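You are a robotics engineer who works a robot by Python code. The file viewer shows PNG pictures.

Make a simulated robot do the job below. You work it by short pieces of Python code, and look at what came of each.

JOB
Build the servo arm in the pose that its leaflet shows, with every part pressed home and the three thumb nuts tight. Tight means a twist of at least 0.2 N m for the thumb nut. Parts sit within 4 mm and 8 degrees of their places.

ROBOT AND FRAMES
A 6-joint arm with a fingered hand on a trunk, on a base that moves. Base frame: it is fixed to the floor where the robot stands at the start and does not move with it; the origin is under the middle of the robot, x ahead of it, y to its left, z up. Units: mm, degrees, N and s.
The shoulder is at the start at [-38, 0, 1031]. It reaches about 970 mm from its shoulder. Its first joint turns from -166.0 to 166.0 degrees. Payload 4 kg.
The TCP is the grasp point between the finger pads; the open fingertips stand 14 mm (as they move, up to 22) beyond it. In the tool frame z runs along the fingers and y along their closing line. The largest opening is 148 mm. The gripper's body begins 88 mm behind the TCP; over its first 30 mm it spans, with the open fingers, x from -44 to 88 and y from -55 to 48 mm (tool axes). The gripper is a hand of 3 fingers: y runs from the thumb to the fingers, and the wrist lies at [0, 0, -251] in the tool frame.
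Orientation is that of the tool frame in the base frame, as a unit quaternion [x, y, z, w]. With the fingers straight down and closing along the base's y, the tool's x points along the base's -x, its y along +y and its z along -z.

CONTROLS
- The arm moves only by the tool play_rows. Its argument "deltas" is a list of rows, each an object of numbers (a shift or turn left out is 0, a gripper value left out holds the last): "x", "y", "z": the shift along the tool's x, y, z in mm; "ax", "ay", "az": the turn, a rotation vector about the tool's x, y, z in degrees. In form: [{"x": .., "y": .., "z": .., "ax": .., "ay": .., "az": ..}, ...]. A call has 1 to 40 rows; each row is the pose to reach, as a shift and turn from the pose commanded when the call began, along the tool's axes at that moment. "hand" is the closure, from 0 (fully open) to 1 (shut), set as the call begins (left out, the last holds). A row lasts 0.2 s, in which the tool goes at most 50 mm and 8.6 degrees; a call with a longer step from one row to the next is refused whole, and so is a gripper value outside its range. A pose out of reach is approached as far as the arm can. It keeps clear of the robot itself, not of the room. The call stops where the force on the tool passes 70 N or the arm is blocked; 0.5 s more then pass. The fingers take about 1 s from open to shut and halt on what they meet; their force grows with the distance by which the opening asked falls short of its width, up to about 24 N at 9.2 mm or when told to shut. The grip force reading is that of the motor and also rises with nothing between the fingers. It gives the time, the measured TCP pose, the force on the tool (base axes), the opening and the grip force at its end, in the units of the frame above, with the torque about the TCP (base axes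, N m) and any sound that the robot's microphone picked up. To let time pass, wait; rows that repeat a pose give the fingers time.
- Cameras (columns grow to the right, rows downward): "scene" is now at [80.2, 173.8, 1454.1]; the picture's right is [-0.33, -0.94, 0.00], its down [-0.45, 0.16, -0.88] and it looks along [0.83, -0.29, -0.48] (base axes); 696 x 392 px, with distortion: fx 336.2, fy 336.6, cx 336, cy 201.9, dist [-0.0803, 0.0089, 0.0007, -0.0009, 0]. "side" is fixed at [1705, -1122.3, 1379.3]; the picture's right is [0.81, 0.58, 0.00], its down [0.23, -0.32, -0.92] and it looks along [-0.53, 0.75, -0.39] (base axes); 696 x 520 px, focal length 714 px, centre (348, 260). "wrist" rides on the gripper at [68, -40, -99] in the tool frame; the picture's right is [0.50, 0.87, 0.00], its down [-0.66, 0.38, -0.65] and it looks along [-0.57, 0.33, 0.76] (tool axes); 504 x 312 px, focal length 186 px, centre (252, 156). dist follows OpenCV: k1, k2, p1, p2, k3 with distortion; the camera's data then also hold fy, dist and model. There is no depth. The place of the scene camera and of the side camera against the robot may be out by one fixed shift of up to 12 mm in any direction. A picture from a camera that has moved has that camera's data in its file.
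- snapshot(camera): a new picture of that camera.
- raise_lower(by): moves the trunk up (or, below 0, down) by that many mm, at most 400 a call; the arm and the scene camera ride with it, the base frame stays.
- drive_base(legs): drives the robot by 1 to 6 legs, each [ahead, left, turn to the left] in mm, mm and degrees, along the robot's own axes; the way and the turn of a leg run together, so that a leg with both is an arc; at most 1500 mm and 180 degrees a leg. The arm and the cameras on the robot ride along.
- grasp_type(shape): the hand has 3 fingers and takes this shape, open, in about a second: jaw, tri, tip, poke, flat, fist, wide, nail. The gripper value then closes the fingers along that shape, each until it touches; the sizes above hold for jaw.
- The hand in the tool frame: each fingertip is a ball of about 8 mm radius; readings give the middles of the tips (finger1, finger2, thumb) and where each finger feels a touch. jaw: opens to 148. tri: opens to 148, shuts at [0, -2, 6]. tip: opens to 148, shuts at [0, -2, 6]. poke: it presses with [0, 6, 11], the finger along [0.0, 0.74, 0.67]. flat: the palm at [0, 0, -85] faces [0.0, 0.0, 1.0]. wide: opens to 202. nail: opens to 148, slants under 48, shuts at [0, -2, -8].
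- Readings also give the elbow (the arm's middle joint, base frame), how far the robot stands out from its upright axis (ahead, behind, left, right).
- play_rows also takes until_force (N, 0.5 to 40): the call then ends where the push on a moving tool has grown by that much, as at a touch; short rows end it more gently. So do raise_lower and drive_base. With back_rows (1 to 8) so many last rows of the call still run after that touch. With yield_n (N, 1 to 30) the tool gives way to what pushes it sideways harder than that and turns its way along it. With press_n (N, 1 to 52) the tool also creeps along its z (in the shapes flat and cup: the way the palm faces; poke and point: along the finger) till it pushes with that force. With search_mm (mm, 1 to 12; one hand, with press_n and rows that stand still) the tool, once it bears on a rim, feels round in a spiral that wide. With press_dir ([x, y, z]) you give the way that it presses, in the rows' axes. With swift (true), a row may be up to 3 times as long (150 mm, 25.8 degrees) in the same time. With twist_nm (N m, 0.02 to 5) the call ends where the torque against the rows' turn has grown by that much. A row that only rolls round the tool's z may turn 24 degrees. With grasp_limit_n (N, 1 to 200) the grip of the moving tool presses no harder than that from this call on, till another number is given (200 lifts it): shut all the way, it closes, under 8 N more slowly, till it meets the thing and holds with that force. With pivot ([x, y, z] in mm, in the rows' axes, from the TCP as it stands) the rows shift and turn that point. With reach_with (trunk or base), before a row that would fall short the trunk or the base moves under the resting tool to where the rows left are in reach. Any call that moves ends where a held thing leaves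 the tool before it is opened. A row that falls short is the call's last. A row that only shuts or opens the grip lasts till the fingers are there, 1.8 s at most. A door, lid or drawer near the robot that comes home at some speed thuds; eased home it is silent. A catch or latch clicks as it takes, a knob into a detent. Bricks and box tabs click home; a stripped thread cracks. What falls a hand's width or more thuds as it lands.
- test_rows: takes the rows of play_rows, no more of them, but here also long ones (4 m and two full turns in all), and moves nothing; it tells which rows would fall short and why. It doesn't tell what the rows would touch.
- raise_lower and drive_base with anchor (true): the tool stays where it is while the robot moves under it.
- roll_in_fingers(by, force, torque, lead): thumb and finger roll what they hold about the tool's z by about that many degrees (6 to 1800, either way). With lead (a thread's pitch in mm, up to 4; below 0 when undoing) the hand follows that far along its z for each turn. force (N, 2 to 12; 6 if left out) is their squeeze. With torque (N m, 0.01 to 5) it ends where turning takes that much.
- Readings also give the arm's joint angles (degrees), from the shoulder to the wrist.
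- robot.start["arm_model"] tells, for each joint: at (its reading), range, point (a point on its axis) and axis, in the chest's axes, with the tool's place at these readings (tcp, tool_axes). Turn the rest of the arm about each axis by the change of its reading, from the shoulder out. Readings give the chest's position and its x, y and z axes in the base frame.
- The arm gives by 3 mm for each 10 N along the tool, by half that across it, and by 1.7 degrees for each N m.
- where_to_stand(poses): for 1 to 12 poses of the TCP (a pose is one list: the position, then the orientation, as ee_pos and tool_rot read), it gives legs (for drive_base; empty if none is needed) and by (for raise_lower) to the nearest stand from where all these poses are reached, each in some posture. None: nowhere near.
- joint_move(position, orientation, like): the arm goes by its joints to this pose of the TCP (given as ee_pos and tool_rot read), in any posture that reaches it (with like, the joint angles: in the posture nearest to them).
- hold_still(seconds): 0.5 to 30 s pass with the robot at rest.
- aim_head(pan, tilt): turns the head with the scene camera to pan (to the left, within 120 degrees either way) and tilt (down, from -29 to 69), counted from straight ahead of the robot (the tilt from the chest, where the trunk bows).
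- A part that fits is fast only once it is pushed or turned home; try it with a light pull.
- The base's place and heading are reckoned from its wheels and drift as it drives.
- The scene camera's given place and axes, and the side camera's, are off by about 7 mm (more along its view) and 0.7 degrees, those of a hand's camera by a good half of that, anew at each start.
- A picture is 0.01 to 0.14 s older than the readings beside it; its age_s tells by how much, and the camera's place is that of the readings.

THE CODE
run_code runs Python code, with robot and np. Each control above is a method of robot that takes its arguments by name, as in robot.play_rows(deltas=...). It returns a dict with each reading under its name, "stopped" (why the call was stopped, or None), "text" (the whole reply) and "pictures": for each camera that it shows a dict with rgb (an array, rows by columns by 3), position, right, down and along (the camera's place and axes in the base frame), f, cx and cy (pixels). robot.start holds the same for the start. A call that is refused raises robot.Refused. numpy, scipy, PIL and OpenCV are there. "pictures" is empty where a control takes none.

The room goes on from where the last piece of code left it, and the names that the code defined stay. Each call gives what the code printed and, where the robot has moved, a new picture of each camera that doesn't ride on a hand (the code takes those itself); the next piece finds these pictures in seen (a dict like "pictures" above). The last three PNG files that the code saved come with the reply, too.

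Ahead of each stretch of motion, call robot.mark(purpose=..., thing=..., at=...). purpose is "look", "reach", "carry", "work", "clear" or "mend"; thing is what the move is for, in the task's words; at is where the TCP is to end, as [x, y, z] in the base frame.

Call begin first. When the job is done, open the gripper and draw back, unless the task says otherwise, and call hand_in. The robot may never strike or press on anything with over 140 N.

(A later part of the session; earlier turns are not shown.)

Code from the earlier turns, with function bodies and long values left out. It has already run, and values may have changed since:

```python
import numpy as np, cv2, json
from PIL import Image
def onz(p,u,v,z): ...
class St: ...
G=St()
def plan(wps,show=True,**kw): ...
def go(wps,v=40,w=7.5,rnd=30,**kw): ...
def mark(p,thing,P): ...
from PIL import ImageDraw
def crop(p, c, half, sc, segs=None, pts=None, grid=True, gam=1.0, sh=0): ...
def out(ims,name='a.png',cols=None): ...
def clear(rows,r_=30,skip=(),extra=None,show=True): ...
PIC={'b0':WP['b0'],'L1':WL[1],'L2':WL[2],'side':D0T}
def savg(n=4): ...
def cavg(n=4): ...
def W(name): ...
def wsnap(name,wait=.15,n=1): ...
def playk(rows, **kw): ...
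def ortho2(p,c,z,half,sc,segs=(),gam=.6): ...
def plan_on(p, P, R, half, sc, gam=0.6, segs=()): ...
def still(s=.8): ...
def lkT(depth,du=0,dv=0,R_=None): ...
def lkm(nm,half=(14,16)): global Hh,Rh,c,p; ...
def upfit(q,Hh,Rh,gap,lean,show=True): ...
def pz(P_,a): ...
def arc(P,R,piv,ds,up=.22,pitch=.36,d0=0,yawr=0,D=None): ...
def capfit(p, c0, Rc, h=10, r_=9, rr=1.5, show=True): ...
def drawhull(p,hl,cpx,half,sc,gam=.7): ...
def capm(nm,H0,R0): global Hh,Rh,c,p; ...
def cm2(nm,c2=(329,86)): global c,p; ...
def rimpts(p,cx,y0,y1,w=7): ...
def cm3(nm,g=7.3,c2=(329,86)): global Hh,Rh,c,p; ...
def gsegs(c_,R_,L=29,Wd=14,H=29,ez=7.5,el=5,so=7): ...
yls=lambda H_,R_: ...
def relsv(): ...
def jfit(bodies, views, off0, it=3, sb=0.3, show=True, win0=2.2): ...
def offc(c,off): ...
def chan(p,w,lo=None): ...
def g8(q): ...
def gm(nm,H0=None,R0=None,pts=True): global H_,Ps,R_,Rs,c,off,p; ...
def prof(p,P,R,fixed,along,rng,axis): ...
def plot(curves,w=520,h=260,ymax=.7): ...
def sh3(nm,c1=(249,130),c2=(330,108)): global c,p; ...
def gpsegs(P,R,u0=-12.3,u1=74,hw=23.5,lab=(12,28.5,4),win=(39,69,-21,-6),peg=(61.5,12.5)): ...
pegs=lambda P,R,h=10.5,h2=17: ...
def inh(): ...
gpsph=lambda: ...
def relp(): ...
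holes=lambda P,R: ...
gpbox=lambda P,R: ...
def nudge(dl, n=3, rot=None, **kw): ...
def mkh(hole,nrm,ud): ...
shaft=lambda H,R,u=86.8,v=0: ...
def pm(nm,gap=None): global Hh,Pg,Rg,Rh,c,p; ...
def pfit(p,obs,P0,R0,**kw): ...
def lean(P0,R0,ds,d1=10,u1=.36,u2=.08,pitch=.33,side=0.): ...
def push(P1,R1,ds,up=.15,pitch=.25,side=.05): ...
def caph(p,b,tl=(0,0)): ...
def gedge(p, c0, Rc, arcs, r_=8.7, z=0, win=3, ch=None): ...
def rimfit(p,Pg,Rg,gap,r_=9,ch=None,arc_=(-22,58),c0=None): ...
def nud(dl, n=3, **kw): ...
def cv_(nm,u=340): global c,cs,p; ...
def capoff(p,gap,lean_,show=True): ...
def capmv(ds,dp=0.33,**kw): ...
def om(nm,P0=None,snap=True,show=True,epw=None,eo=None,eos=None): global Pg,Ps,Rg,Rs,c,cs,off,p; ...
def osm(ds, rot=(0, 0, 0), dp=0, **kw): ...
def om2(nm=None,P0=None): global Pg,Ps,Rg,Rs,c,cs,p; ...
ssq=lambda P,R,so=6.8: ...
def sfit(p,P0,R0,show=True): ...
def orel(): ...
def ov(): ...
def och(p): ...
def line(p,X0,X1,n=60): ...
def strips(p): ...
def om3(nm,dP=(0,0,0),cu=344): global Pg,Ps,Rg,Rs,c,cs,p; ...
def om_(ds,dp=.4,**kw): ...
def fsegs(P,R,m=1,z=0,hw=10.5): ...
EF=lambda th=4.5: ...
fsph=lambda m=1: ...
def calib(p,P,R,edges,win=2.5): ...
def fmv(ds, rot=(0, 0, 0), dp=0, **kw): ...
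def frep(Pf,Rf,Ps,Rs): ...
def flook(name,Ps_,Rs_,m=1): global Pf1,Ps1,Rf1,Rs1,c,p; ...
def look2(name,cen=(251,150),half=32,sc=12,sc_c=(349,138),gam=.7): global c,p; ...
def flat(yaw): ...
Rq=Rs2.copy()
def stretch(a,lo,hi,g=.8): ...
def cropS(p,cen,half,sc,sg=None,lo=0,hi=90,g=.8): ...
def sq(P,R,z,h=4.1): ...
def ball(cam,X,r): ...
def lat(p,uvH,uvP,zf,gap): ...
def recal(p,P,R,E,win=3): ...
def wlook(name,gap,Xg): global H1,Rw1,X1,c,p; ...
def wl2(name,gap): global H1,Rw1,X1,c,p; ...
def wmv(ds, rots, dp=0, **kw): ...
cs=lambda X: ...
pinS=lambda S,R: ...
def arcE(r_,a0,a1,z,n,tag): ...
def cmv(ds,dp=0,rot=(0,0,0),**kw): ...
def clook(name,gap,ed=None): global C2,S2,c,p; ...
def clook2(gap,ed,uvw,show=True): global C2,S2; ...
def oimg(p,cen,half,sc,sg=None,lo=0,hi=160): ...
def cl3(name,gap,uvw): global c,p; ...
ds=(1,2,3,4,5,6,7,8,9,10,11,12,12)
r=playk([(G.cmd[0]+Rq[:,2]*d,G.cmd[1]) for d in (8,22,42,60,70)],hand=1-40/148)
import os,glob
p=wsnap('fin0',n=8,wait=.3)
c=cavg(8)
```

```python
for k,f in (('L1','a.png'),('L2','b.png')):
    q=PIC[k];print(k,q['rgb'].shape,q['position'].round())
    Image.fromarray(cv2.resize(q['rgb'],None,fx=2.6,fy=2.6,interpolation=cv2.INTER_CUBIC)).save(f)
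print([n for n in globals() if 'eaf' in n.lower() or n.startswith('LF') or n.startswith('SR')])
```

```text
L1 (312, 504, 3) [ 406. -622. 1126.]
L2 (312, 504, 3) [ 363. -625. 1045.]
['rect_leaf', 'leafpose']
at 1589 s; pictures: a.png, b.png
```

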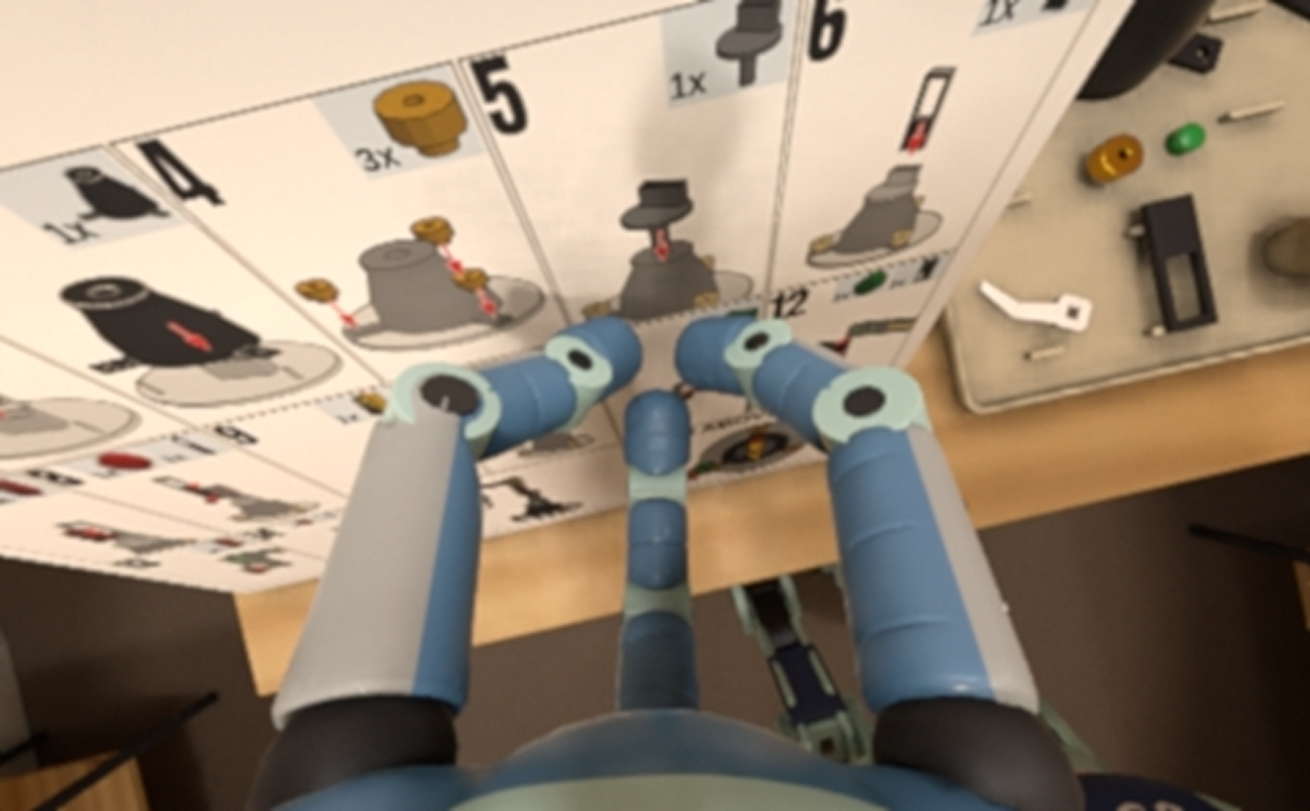

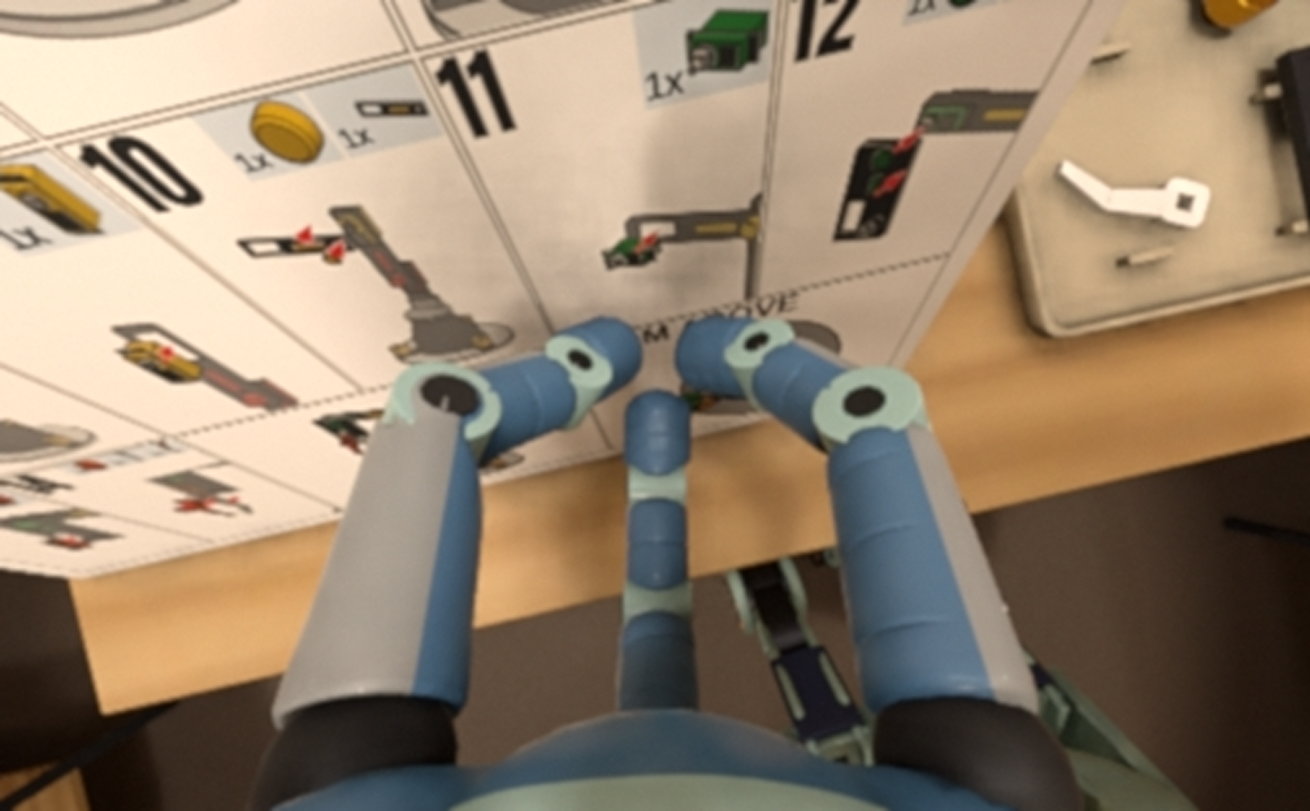

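```python
ks=['t%d'%i for i in range(7)]+['k%d'%i for i in range(3,35)]
for k in ks:
    q=PIC[k];print(k,q['P'].round(1),'z',q['R'][:,2].round(2),'y',q['R'][:,1].round(2),'tips',np.array(q['tips']).round(0)[2])
ims=[]
for k in ks[:20]:
    a=stretch(PIC[k]['rgb'][60:210,172:332],0,255,.6);im=Image.fromarray(cv2.resize(a,None,fx=2,fy=2,interpolation=cv2.INTER_CUBIC));ImageDraw.Draw(im).text((4,4),k,fill=(0,255,255));ims.append(np.array(im))
out(ims,'a.png',cols=5)
ims=[]
for k in ks[20:]:
    a=stretch(PIC[k]['rgb'][60:210,172:332],0,255,.6);im=Image.fromarray(cv2.resize(a,None,fx=2,fy=2,interpolation=cv2.INTER_CUBIC));ImageDraw.Draw(im).text((4,4),k,fill=(0,255,255));ims.append(np.array(im))
out(ims,'b.png',cols=5)
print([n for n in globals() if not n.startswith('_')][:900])
```

```text
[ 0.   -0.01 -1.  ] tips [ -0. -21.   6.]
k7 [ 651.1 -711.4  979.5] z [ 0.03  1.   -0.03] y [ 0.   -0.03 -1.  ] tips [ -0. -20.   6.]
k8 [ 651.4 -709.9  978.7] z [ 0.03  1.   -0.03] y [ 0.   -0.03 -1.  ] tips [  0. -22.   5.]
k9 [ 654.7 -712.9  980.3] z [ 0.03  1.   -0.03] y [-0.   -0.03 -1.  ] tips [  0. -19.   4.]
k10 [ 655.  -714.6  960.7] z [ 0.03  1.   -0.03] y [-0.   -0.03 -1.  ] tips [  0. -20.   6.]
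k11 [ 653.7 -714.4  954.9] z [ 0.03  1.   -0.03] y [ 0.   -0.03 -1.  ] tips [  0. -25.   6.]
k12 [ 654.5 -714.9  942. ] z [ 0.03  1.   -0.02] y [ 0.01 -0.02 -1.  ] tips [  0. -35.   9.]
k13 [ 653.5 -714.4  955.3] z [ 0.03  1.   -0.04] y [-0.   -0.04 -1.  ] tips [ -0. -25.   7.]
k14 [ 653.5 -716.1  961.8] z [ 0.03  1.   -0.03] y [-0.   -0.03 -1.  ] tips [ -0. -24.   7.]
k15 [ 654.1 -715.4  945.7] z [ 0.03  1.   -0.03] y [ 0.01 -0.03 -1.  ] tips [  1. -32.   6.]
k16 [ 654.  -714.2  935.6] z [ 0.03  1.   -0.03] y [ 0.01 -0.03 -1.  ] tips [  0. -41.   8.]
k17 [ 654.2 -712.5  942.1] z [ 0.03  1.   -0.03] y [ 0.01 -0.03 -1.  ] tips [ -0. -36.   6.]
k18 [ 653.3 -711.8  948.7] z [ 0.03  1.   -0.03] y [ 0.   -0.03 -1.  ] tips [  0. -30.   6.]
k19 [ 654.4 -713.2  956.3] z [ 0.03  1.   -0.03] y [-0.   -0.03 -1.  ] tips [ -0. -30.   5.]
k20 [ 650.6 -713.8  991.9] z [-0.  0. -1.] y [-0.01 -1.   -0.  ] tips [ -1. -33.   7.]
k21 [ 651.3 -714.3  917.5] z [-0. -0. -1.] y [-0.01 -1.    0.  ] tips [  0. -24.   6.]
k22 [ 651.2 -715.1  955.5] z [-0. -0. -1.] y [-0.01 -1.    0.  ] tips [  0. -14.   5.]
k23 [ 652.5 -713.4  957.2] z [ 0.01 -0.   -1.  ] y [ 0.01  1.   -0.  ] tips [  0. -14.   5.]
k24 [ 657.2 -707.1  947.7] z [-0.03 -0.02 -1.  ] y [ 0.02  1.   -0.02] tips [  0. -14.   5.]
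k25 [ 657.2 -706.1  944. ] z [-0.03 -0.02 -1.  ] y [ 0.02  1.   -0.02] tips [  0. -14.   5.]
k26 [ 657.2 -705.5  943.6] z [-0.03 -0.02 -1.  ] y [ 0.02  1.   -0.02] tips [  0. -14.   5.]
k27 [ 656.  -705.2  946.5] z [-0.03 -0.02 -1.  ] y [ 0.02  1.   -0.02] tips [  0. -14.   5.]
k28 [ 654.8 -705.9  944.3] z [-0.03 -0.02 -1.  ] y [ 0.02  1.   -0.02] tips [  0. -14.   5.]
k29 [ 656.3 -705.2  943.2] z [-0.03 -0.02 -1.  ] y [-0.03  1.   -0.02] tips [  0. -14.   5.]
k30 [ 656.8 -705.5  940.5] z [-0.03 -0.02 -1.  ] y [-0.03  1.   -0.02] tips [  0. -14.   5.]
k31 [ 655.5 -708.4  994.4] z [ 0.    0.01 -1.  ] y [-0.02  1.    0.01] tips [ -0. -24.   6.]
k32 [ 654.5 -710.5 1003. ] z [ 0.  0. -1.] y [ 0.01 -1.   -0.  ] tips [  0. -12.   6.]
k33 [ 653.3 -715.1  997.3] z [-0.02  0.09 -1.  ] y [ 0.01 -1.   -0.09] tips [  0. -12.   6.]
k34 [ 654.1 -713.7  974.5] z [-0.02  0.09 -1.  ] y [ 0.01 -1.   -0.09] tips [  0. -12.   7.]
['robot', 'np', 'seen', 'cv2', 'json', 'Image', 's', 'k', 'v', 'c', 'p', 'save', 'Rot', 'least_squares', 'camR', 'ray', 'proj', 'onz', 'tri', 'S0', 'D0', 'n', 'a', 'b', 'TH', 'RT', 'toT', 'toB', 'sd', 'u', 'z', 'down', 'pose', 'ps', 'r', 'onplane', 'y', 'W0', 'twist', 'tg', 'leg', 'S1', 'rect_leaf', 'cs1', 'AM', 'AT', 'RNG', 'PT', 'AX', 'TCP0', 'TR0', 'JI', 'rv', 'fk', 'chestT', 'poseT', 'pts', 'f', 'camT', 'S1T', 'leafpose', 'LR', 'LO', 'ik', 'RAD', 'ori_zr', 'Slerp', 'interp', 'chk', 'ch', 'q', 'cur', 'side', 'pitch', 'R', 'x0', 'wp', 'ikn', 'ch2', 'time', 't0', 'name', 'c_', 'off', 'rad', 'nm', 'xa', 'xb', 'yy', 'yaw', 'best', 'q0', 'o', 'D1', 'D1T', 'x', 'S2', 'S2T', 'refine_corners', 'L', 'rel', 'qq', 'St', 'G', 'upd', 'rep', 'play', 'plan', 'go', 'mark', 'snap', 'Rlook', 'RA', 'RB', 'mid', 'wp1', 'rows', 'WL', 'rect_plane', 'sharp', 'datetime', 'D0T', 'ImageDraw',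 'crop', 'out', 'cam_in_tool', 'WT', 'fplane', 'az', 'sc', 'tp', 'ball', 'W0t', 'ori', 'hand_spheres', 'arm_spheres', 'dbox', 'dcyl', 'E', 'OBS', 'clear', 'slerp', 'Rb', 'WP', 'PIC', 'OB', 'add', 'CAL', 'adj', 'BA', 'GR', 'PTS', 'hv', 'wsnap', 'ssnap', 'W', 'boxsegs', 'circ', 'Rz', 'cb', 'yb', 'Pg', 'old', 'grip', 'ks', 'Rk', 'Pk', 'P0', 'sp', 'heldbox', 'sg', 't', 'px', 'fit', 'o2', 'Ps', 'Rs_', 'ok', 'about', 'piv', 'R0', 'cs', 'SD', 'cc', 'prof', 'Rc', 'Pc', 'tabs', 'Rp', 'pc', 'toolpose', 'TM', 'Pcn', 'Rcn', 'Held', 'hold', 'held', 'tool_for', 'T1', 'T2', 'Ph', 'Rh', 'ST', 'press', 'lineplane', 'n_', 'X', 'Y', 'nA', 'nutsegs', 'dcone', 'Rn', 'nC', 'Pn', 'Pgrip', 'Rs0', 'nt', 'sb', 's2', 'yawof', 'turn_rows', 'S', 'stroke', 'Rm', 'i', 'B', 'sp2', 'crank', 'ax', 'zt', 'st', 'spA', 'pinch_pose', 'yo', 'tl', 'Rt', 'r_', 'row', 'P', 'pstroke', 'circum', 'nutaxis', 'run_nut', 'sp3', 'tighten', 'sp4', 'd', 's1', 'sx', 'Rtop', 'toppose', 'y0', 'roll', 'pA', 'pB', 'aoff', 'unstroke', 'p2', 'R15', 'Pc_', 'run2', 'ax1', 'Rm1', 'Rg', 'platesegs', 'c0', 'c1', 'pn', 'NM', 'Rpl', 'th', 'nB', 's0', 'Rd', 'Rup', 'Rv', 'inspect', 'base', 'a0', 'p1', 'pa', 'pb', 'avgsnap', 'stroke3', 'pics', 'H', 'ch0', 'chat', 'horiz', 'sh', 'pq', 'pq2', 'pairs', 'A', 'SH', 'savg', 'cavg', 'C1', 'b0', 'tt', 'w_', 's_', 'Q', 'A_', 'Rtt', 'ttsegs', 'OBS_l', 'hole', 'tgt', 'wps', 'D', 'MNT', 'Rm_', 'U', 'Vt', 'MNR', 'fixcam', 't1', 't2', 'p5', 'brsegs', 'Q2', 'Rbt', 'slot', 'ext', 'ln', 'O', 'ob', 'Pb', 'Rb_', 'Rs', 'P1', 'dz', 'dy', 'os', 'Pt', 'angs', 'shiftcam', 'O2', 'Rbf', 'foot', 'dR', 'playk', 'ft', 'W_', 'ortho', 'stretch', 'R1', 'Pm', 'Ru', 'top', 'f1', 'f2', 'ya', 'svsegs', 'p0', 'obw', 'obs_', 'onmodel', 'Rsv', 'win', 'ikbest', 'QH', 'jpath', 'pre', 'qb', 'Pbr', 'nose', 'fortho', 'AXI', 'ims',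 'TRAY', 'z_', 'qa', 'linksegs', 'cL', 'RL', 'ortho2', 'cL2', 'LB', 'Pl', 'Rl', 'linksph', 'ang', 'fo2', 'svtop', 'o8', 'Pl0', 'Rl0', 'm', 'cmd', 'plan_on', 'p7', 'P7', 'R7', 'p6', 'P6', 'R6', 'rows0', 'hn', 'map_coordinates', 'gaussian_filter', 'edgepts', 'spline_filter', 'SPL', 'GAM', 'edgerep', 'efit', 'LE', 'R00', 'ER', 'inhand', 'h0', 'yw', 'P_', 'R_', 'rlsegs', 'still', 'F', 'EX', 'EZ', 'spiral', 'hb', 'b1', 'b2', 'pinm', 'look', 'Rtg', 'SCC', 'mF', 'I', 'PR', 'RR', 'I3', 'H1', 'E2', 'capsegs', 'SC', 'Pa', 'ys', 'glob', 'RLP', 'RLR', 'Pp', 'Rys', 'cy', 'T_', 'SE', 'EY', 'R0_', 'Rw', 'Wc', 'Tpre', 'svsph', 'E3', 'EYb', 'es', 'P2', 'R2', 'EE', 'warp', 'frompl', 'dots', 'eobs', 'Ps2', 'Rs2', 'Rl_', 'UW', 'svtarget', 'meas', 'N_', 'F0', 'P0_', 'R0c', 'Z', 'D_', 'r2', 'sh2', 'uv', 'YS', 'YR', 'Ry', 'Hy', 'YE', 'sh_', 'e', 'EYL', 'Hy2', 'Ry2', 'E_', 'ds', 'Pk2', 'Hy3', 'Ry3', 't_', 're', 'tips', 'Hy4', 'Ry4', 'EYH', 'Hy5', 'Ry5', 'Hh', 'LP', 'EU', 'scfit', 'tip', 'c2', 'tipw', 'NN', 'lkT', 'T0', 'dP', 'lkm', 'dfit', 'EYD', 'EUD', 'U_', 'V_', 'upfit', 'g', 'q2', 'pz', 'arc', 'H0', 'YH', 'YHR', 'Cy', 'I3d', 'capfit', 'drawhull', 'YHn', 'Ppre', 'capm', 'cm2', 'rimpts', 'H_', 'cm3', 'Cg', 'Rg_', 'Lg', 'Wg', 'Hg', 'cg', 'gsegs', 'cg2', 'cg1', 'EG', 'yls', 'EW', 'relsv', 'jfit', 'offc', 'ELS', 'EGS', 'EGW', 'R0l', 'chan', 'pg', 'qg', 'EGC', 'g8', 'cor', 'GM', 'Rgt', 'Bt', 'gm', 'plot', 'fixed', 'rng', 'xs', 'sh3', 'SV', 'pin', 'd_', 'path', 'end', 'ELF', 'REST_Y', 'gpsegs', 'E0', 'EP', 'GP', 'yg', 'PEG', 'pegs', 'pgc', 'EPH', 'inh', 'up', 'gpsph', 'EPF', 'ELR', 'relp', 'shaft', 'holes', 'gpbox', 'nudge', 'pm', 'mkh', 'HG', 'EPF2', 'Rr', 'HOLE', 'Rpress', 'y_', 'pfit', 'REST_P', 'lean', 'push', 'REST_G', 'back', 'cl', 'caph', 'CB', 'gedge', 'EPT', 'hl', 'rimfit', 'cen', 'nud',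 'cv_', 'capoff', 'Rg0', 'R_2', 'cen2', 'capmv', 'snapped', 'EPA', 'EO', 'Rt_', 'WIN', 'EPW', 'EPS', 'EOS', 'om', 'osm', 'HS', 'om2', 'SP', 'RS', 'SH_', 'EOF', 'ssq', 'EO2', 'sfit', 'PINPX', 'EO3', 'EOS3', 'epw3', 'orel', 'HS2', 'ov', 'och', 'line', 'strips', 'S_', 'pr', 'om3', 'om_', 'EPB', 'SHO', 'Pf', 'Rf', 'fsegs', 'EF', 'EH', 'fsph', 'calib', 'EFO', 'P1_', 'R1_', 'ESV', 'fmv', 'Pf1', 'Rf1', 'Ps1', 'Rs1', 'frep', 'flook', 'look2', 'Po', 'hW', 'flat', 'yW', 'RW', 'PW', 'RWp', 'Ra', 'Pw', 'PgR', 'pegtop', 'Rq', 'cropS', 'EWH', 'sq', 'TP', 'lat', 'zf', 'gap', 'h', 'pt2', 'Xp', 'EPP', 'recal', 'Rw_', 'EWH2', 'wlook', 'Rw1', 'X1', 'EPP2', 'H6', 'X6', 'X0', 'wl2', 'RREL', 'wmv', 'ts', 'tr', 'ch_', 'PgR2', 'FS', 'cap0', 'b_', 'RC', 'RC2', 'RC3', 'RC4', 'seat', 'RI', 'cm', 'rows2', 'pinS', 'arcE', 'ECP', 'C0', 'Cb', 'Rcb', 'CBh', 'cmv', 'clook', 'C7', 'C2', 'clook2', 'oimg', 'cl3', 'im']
at 1589 s; pictures: a.png, b.png
```

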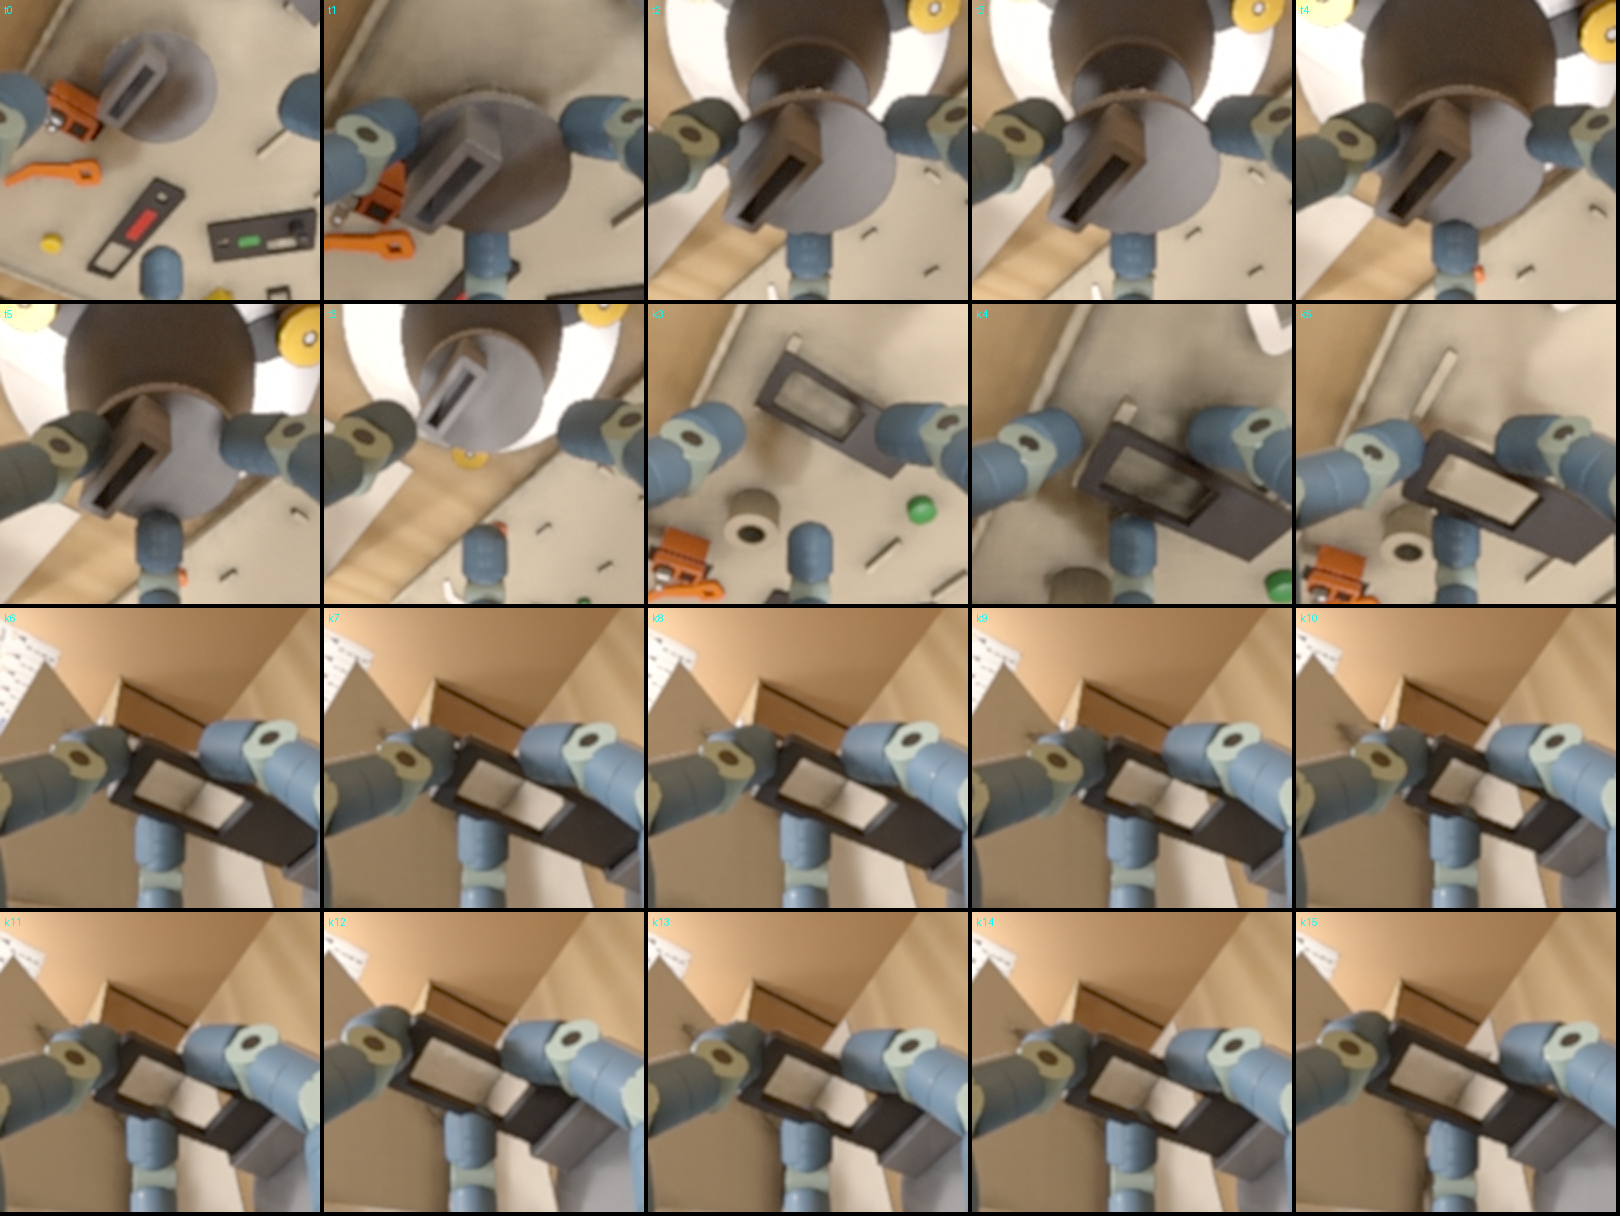

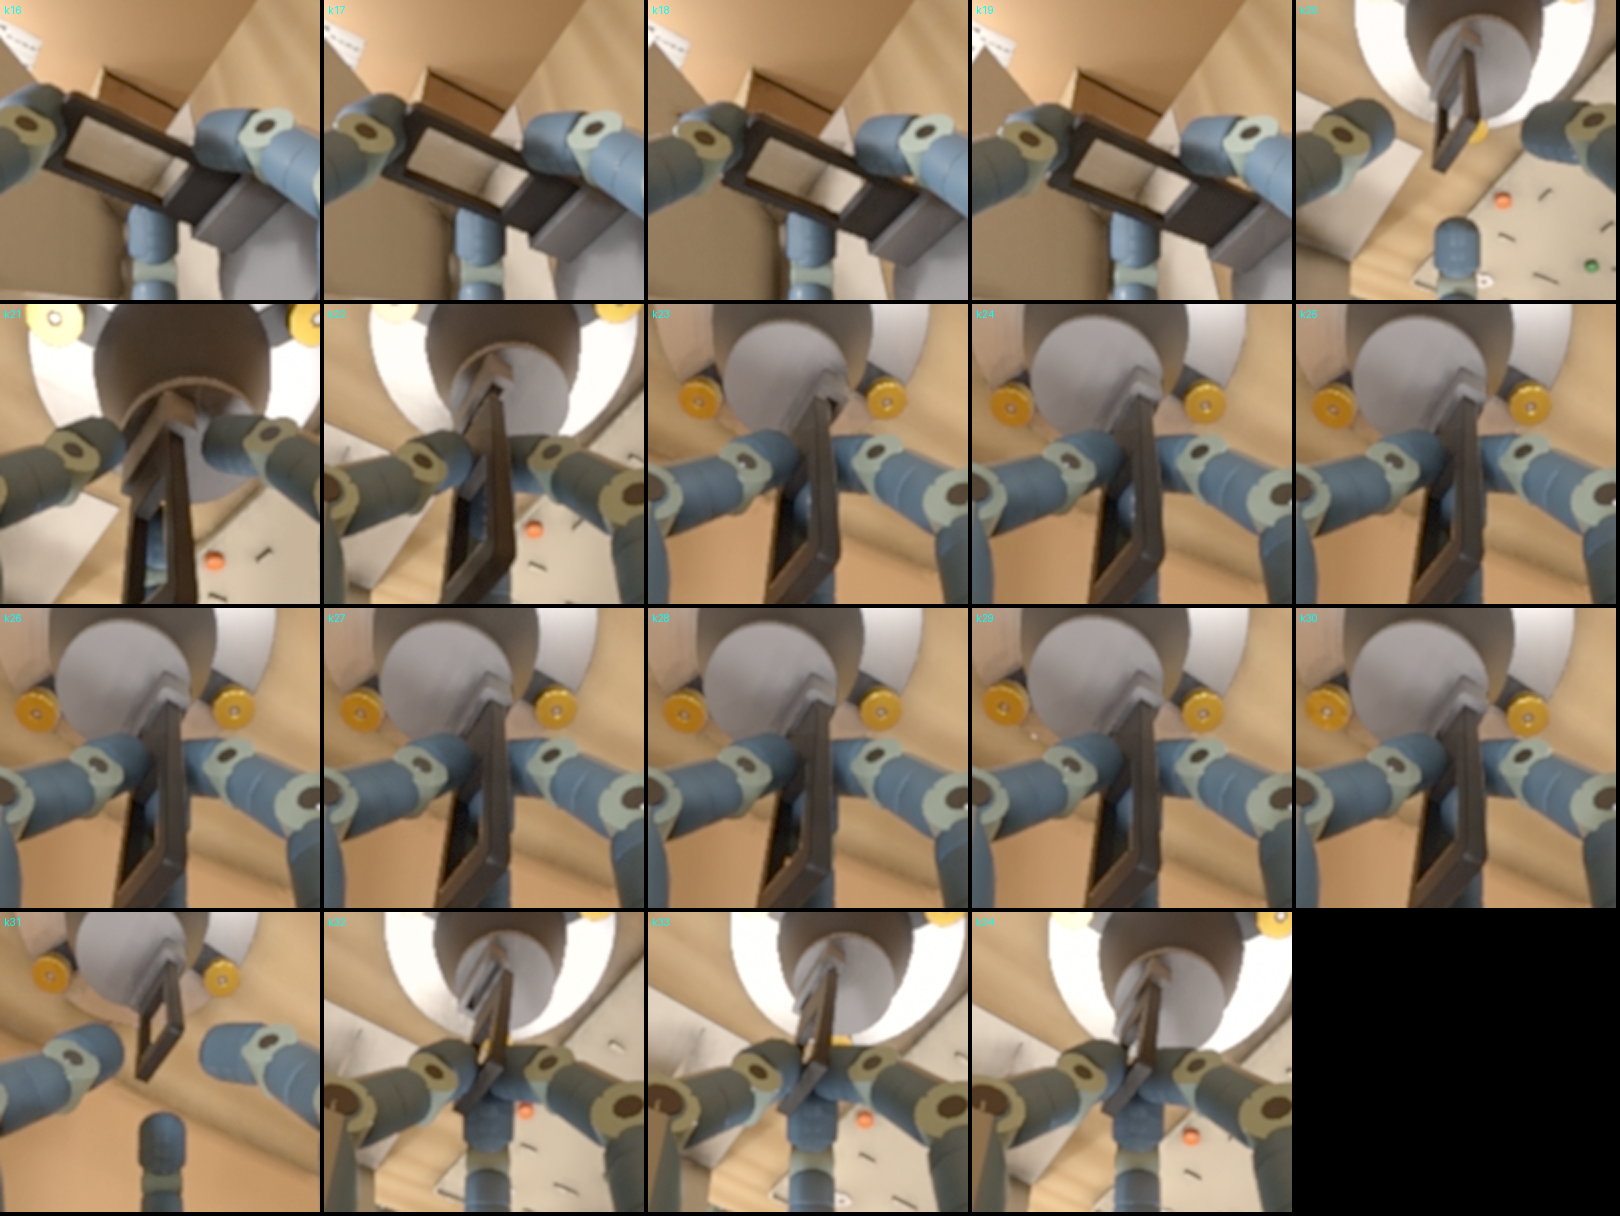

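```python
b=(np.array([465,-965,1010.]),G.cmd[1])
wps=[(G.cmd[0]+[-5,-30,5],G.cmd[1]),b]
rows,e=plan(wps,v=35,w=7,rnd=25);clear(rows,82)
mark('clear','servo arm',b[0])
r=go(wps,v=35,w=7,rnd=25,hand=0,grasp_limit_n=200)
p=wsnap('fin1',n=8,wait=.6);s_=savg(8);c=cavg(8)
out([crop(s_,(352,208),(62,82),6,None,gam=.65,grid=False),crop(c,(335,128),(38,60),8,None,gam=.8,grid=False)],'a.png')
Image.fromarray(cv2.resize(stretch(p['rgb'],0,255,.7),None,fx=3,fy=3,interpolation=cv2.INTER_CUBIC)).save('b.png')
```

```text
n 5 maxerr 0.0 qmin [17. 57. 82. 66. 99. 19.] qmax [ 28.  63.  94.  75. 102.  26.] end [ 28.  57.  94.  66. 102.  19.] maxstep [3. 2. 4. 3. 1. 2.]
n 5 maxerr 0.0 qmin [17. 57. 82. 66. 99. 19.] qmax [ 28.  63.  94.  75. 102.  26.] end [ 28.  57.  94.  66. 102.  19.] maxstep [3. 2. 4. 3. 1. 2.]
{}
t=1589.9 P=[ 465.1 -966.4 1009.3] err=[ 0.1 -1.4 -0.7] [-0.3 -0.1 -0. ] F=[ 1.2 -0.5  0.4] Tq=[-0.02  0.02  0.03] open=147.1 gf=0.0 q=[ 28.  57.  94.  66. 102.  19.]
crop origin 290 126 sc 6
crop origin 297 68 sc 8
at 1590 s; pictures: scene, side, a.png, b.png
```

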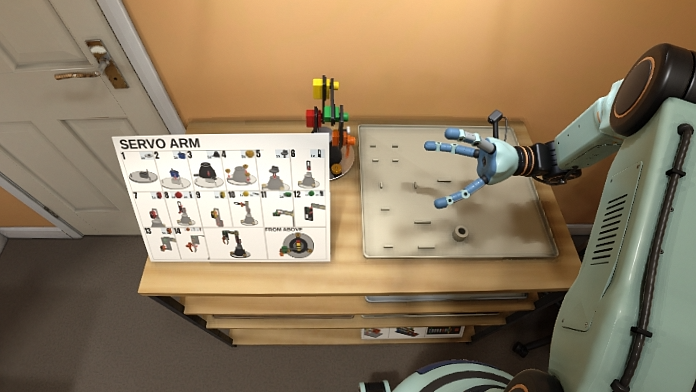

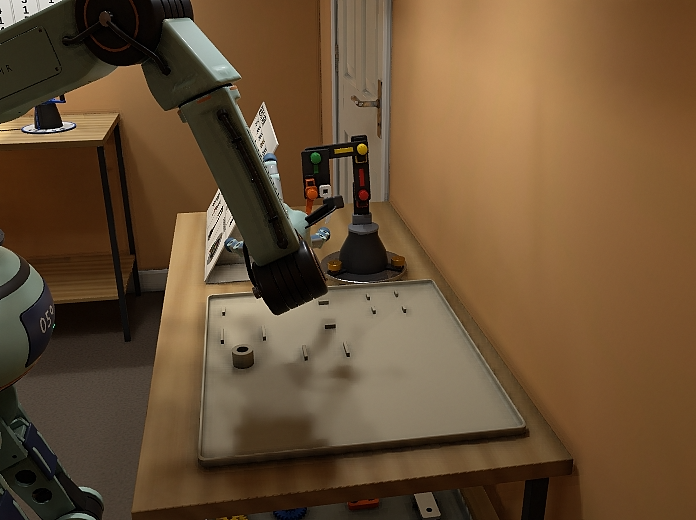

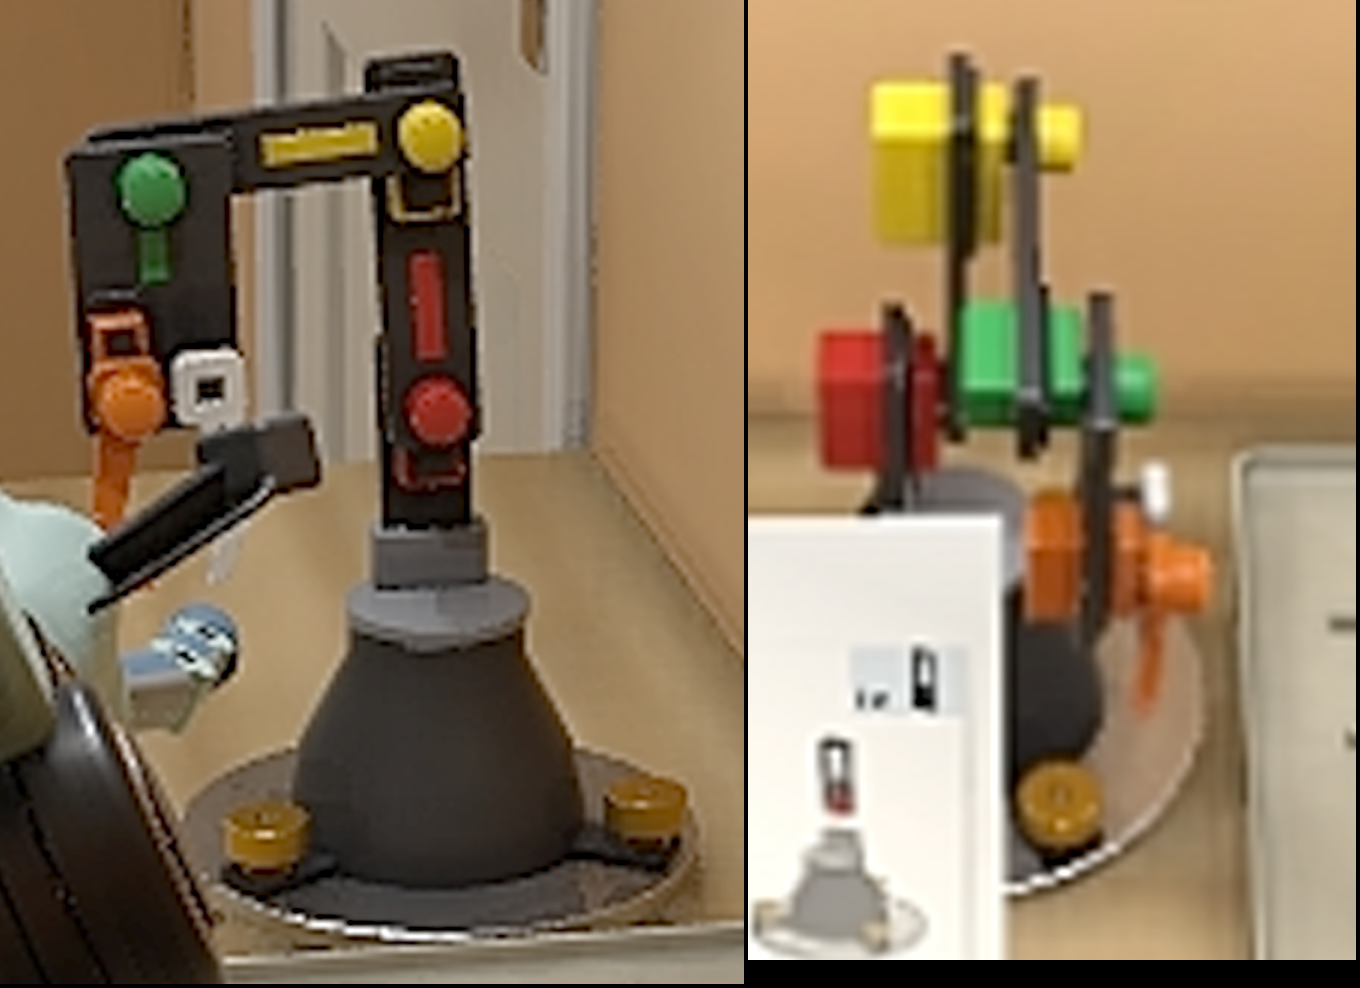

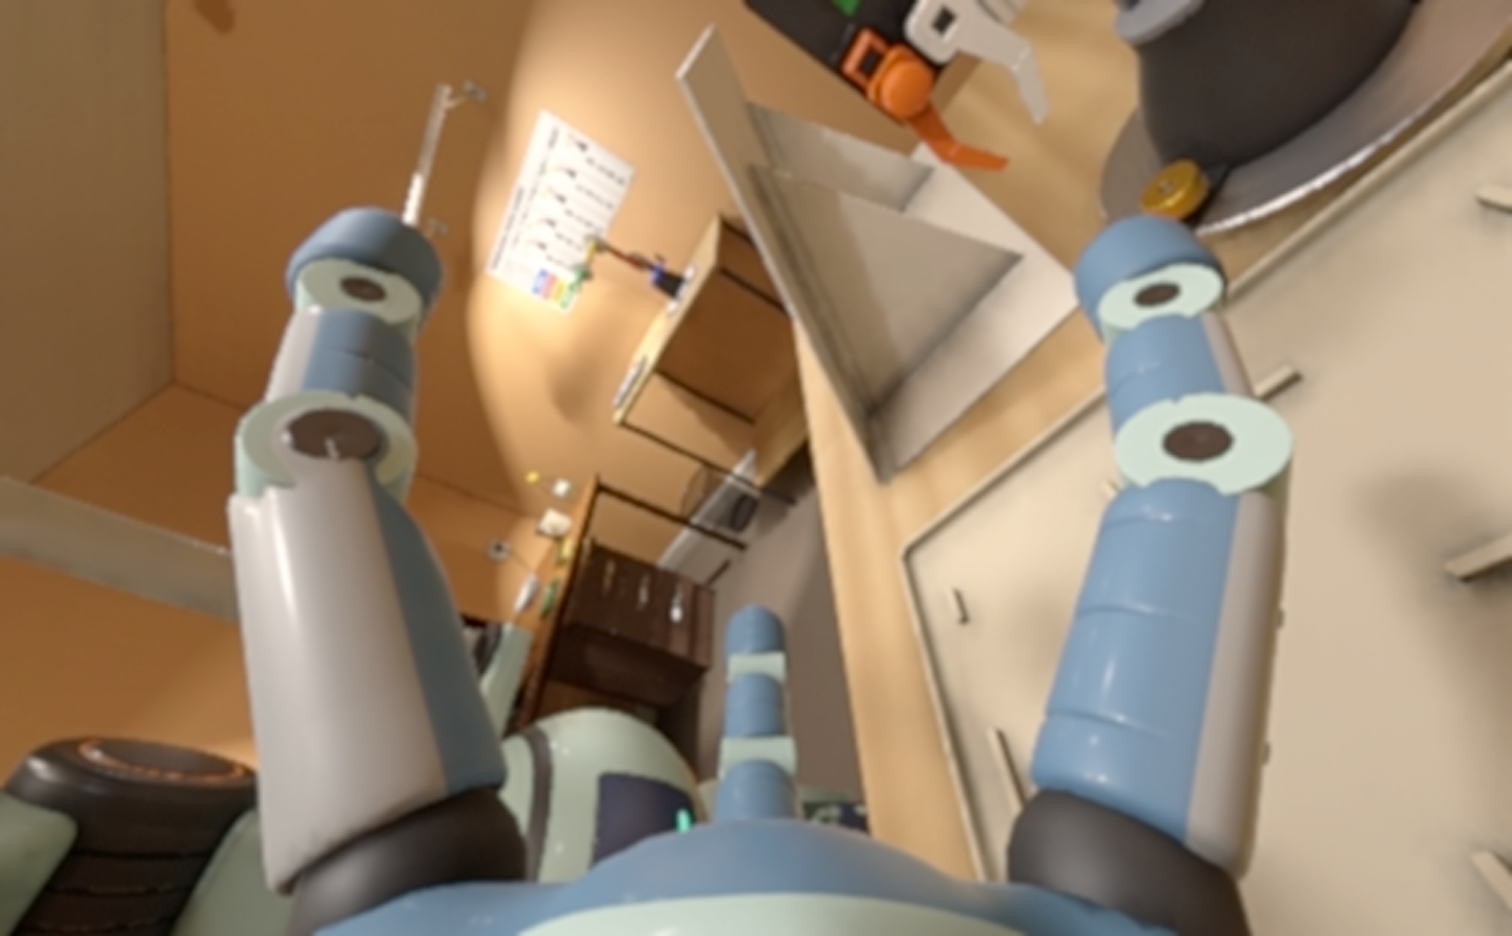

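```python
for n in ('Pbr','slot','foot','Pb','Rbf','win','top','tt'):
    print(n,np.round(globals()[n],1) if isinstance(globals()[n],(np.ndarray,list,tuple,float)) else globals()[n])
q=W('k3');print(q['P'].round(1))
X=onz(q,245,108,813);out([ortho2(q,X,813,(50,50),8,gam=.8)],'a.png')
for k in ('k19','k15'):
    q=W(k);print(k,q['P'].round(1))
q=W('k19');Pn_=np.array([654,-711,930.]);Rn_=np.array([[0,0,1.],[-1,0,0],[0,-1,0]]).T
q2=W('fin0')
out([plan_on(q,Pn_,Rn_,(30,55),7,gam=.6),plan_on(q2,np.array([654,-717,930.]),Rn_,(40,55),7,gam=.6)],'b.png')
```

```text
Pbr [ 653.6 -709.5  975.3]
slot [ 651.8 -709.2  907.6]
foot <function foot at 0x7f1fb8a5c5e0>
Pb [ 656.2 -754.9  962.5]
Rbf [[ 0. -1.  0.]
 [ 0.  0.  1.]
 [-1.  0.  0.]]
win [ 653.6 -712.   948.3]
top [ 557.9 -782.8 1043.6]
tt [ 651.7 -727.   887.5]
[ 389.3 -970.7  875.4]
k19 [ 654.4 -713.2  956.3]
k15 [ 654.1 -715.4  945.7]
at 1590 s; pictures: a.png, b.png
```

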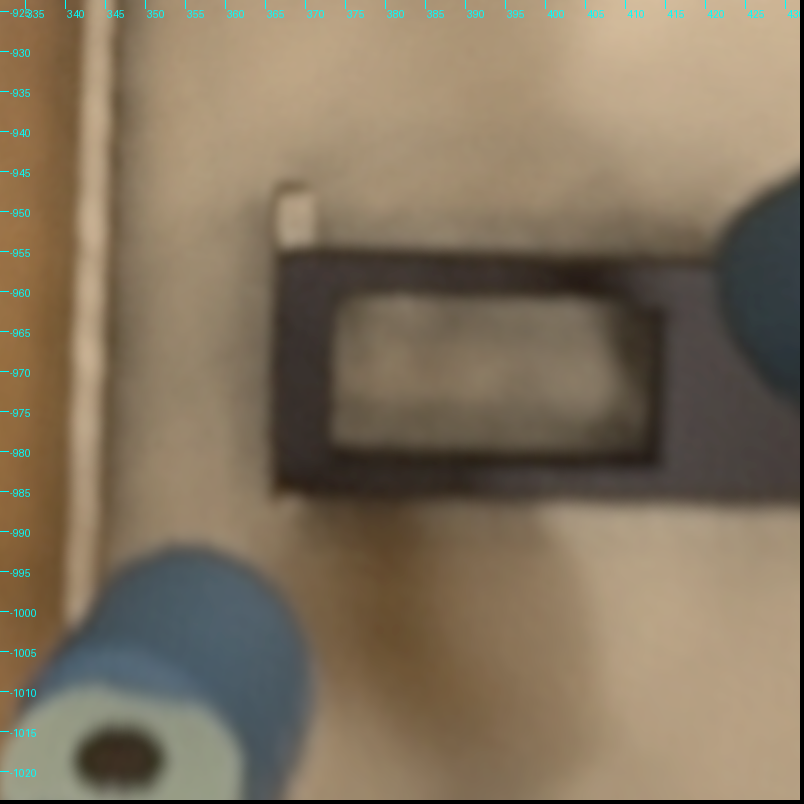

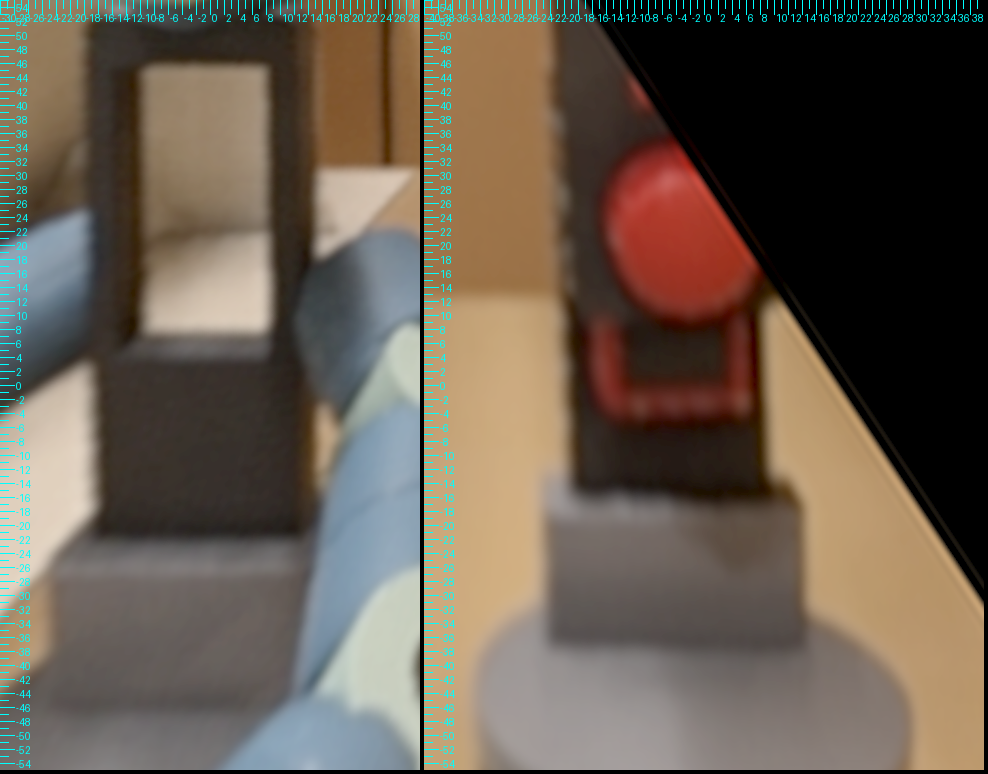

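Request:
hand_in()

```text
Handed in.
```

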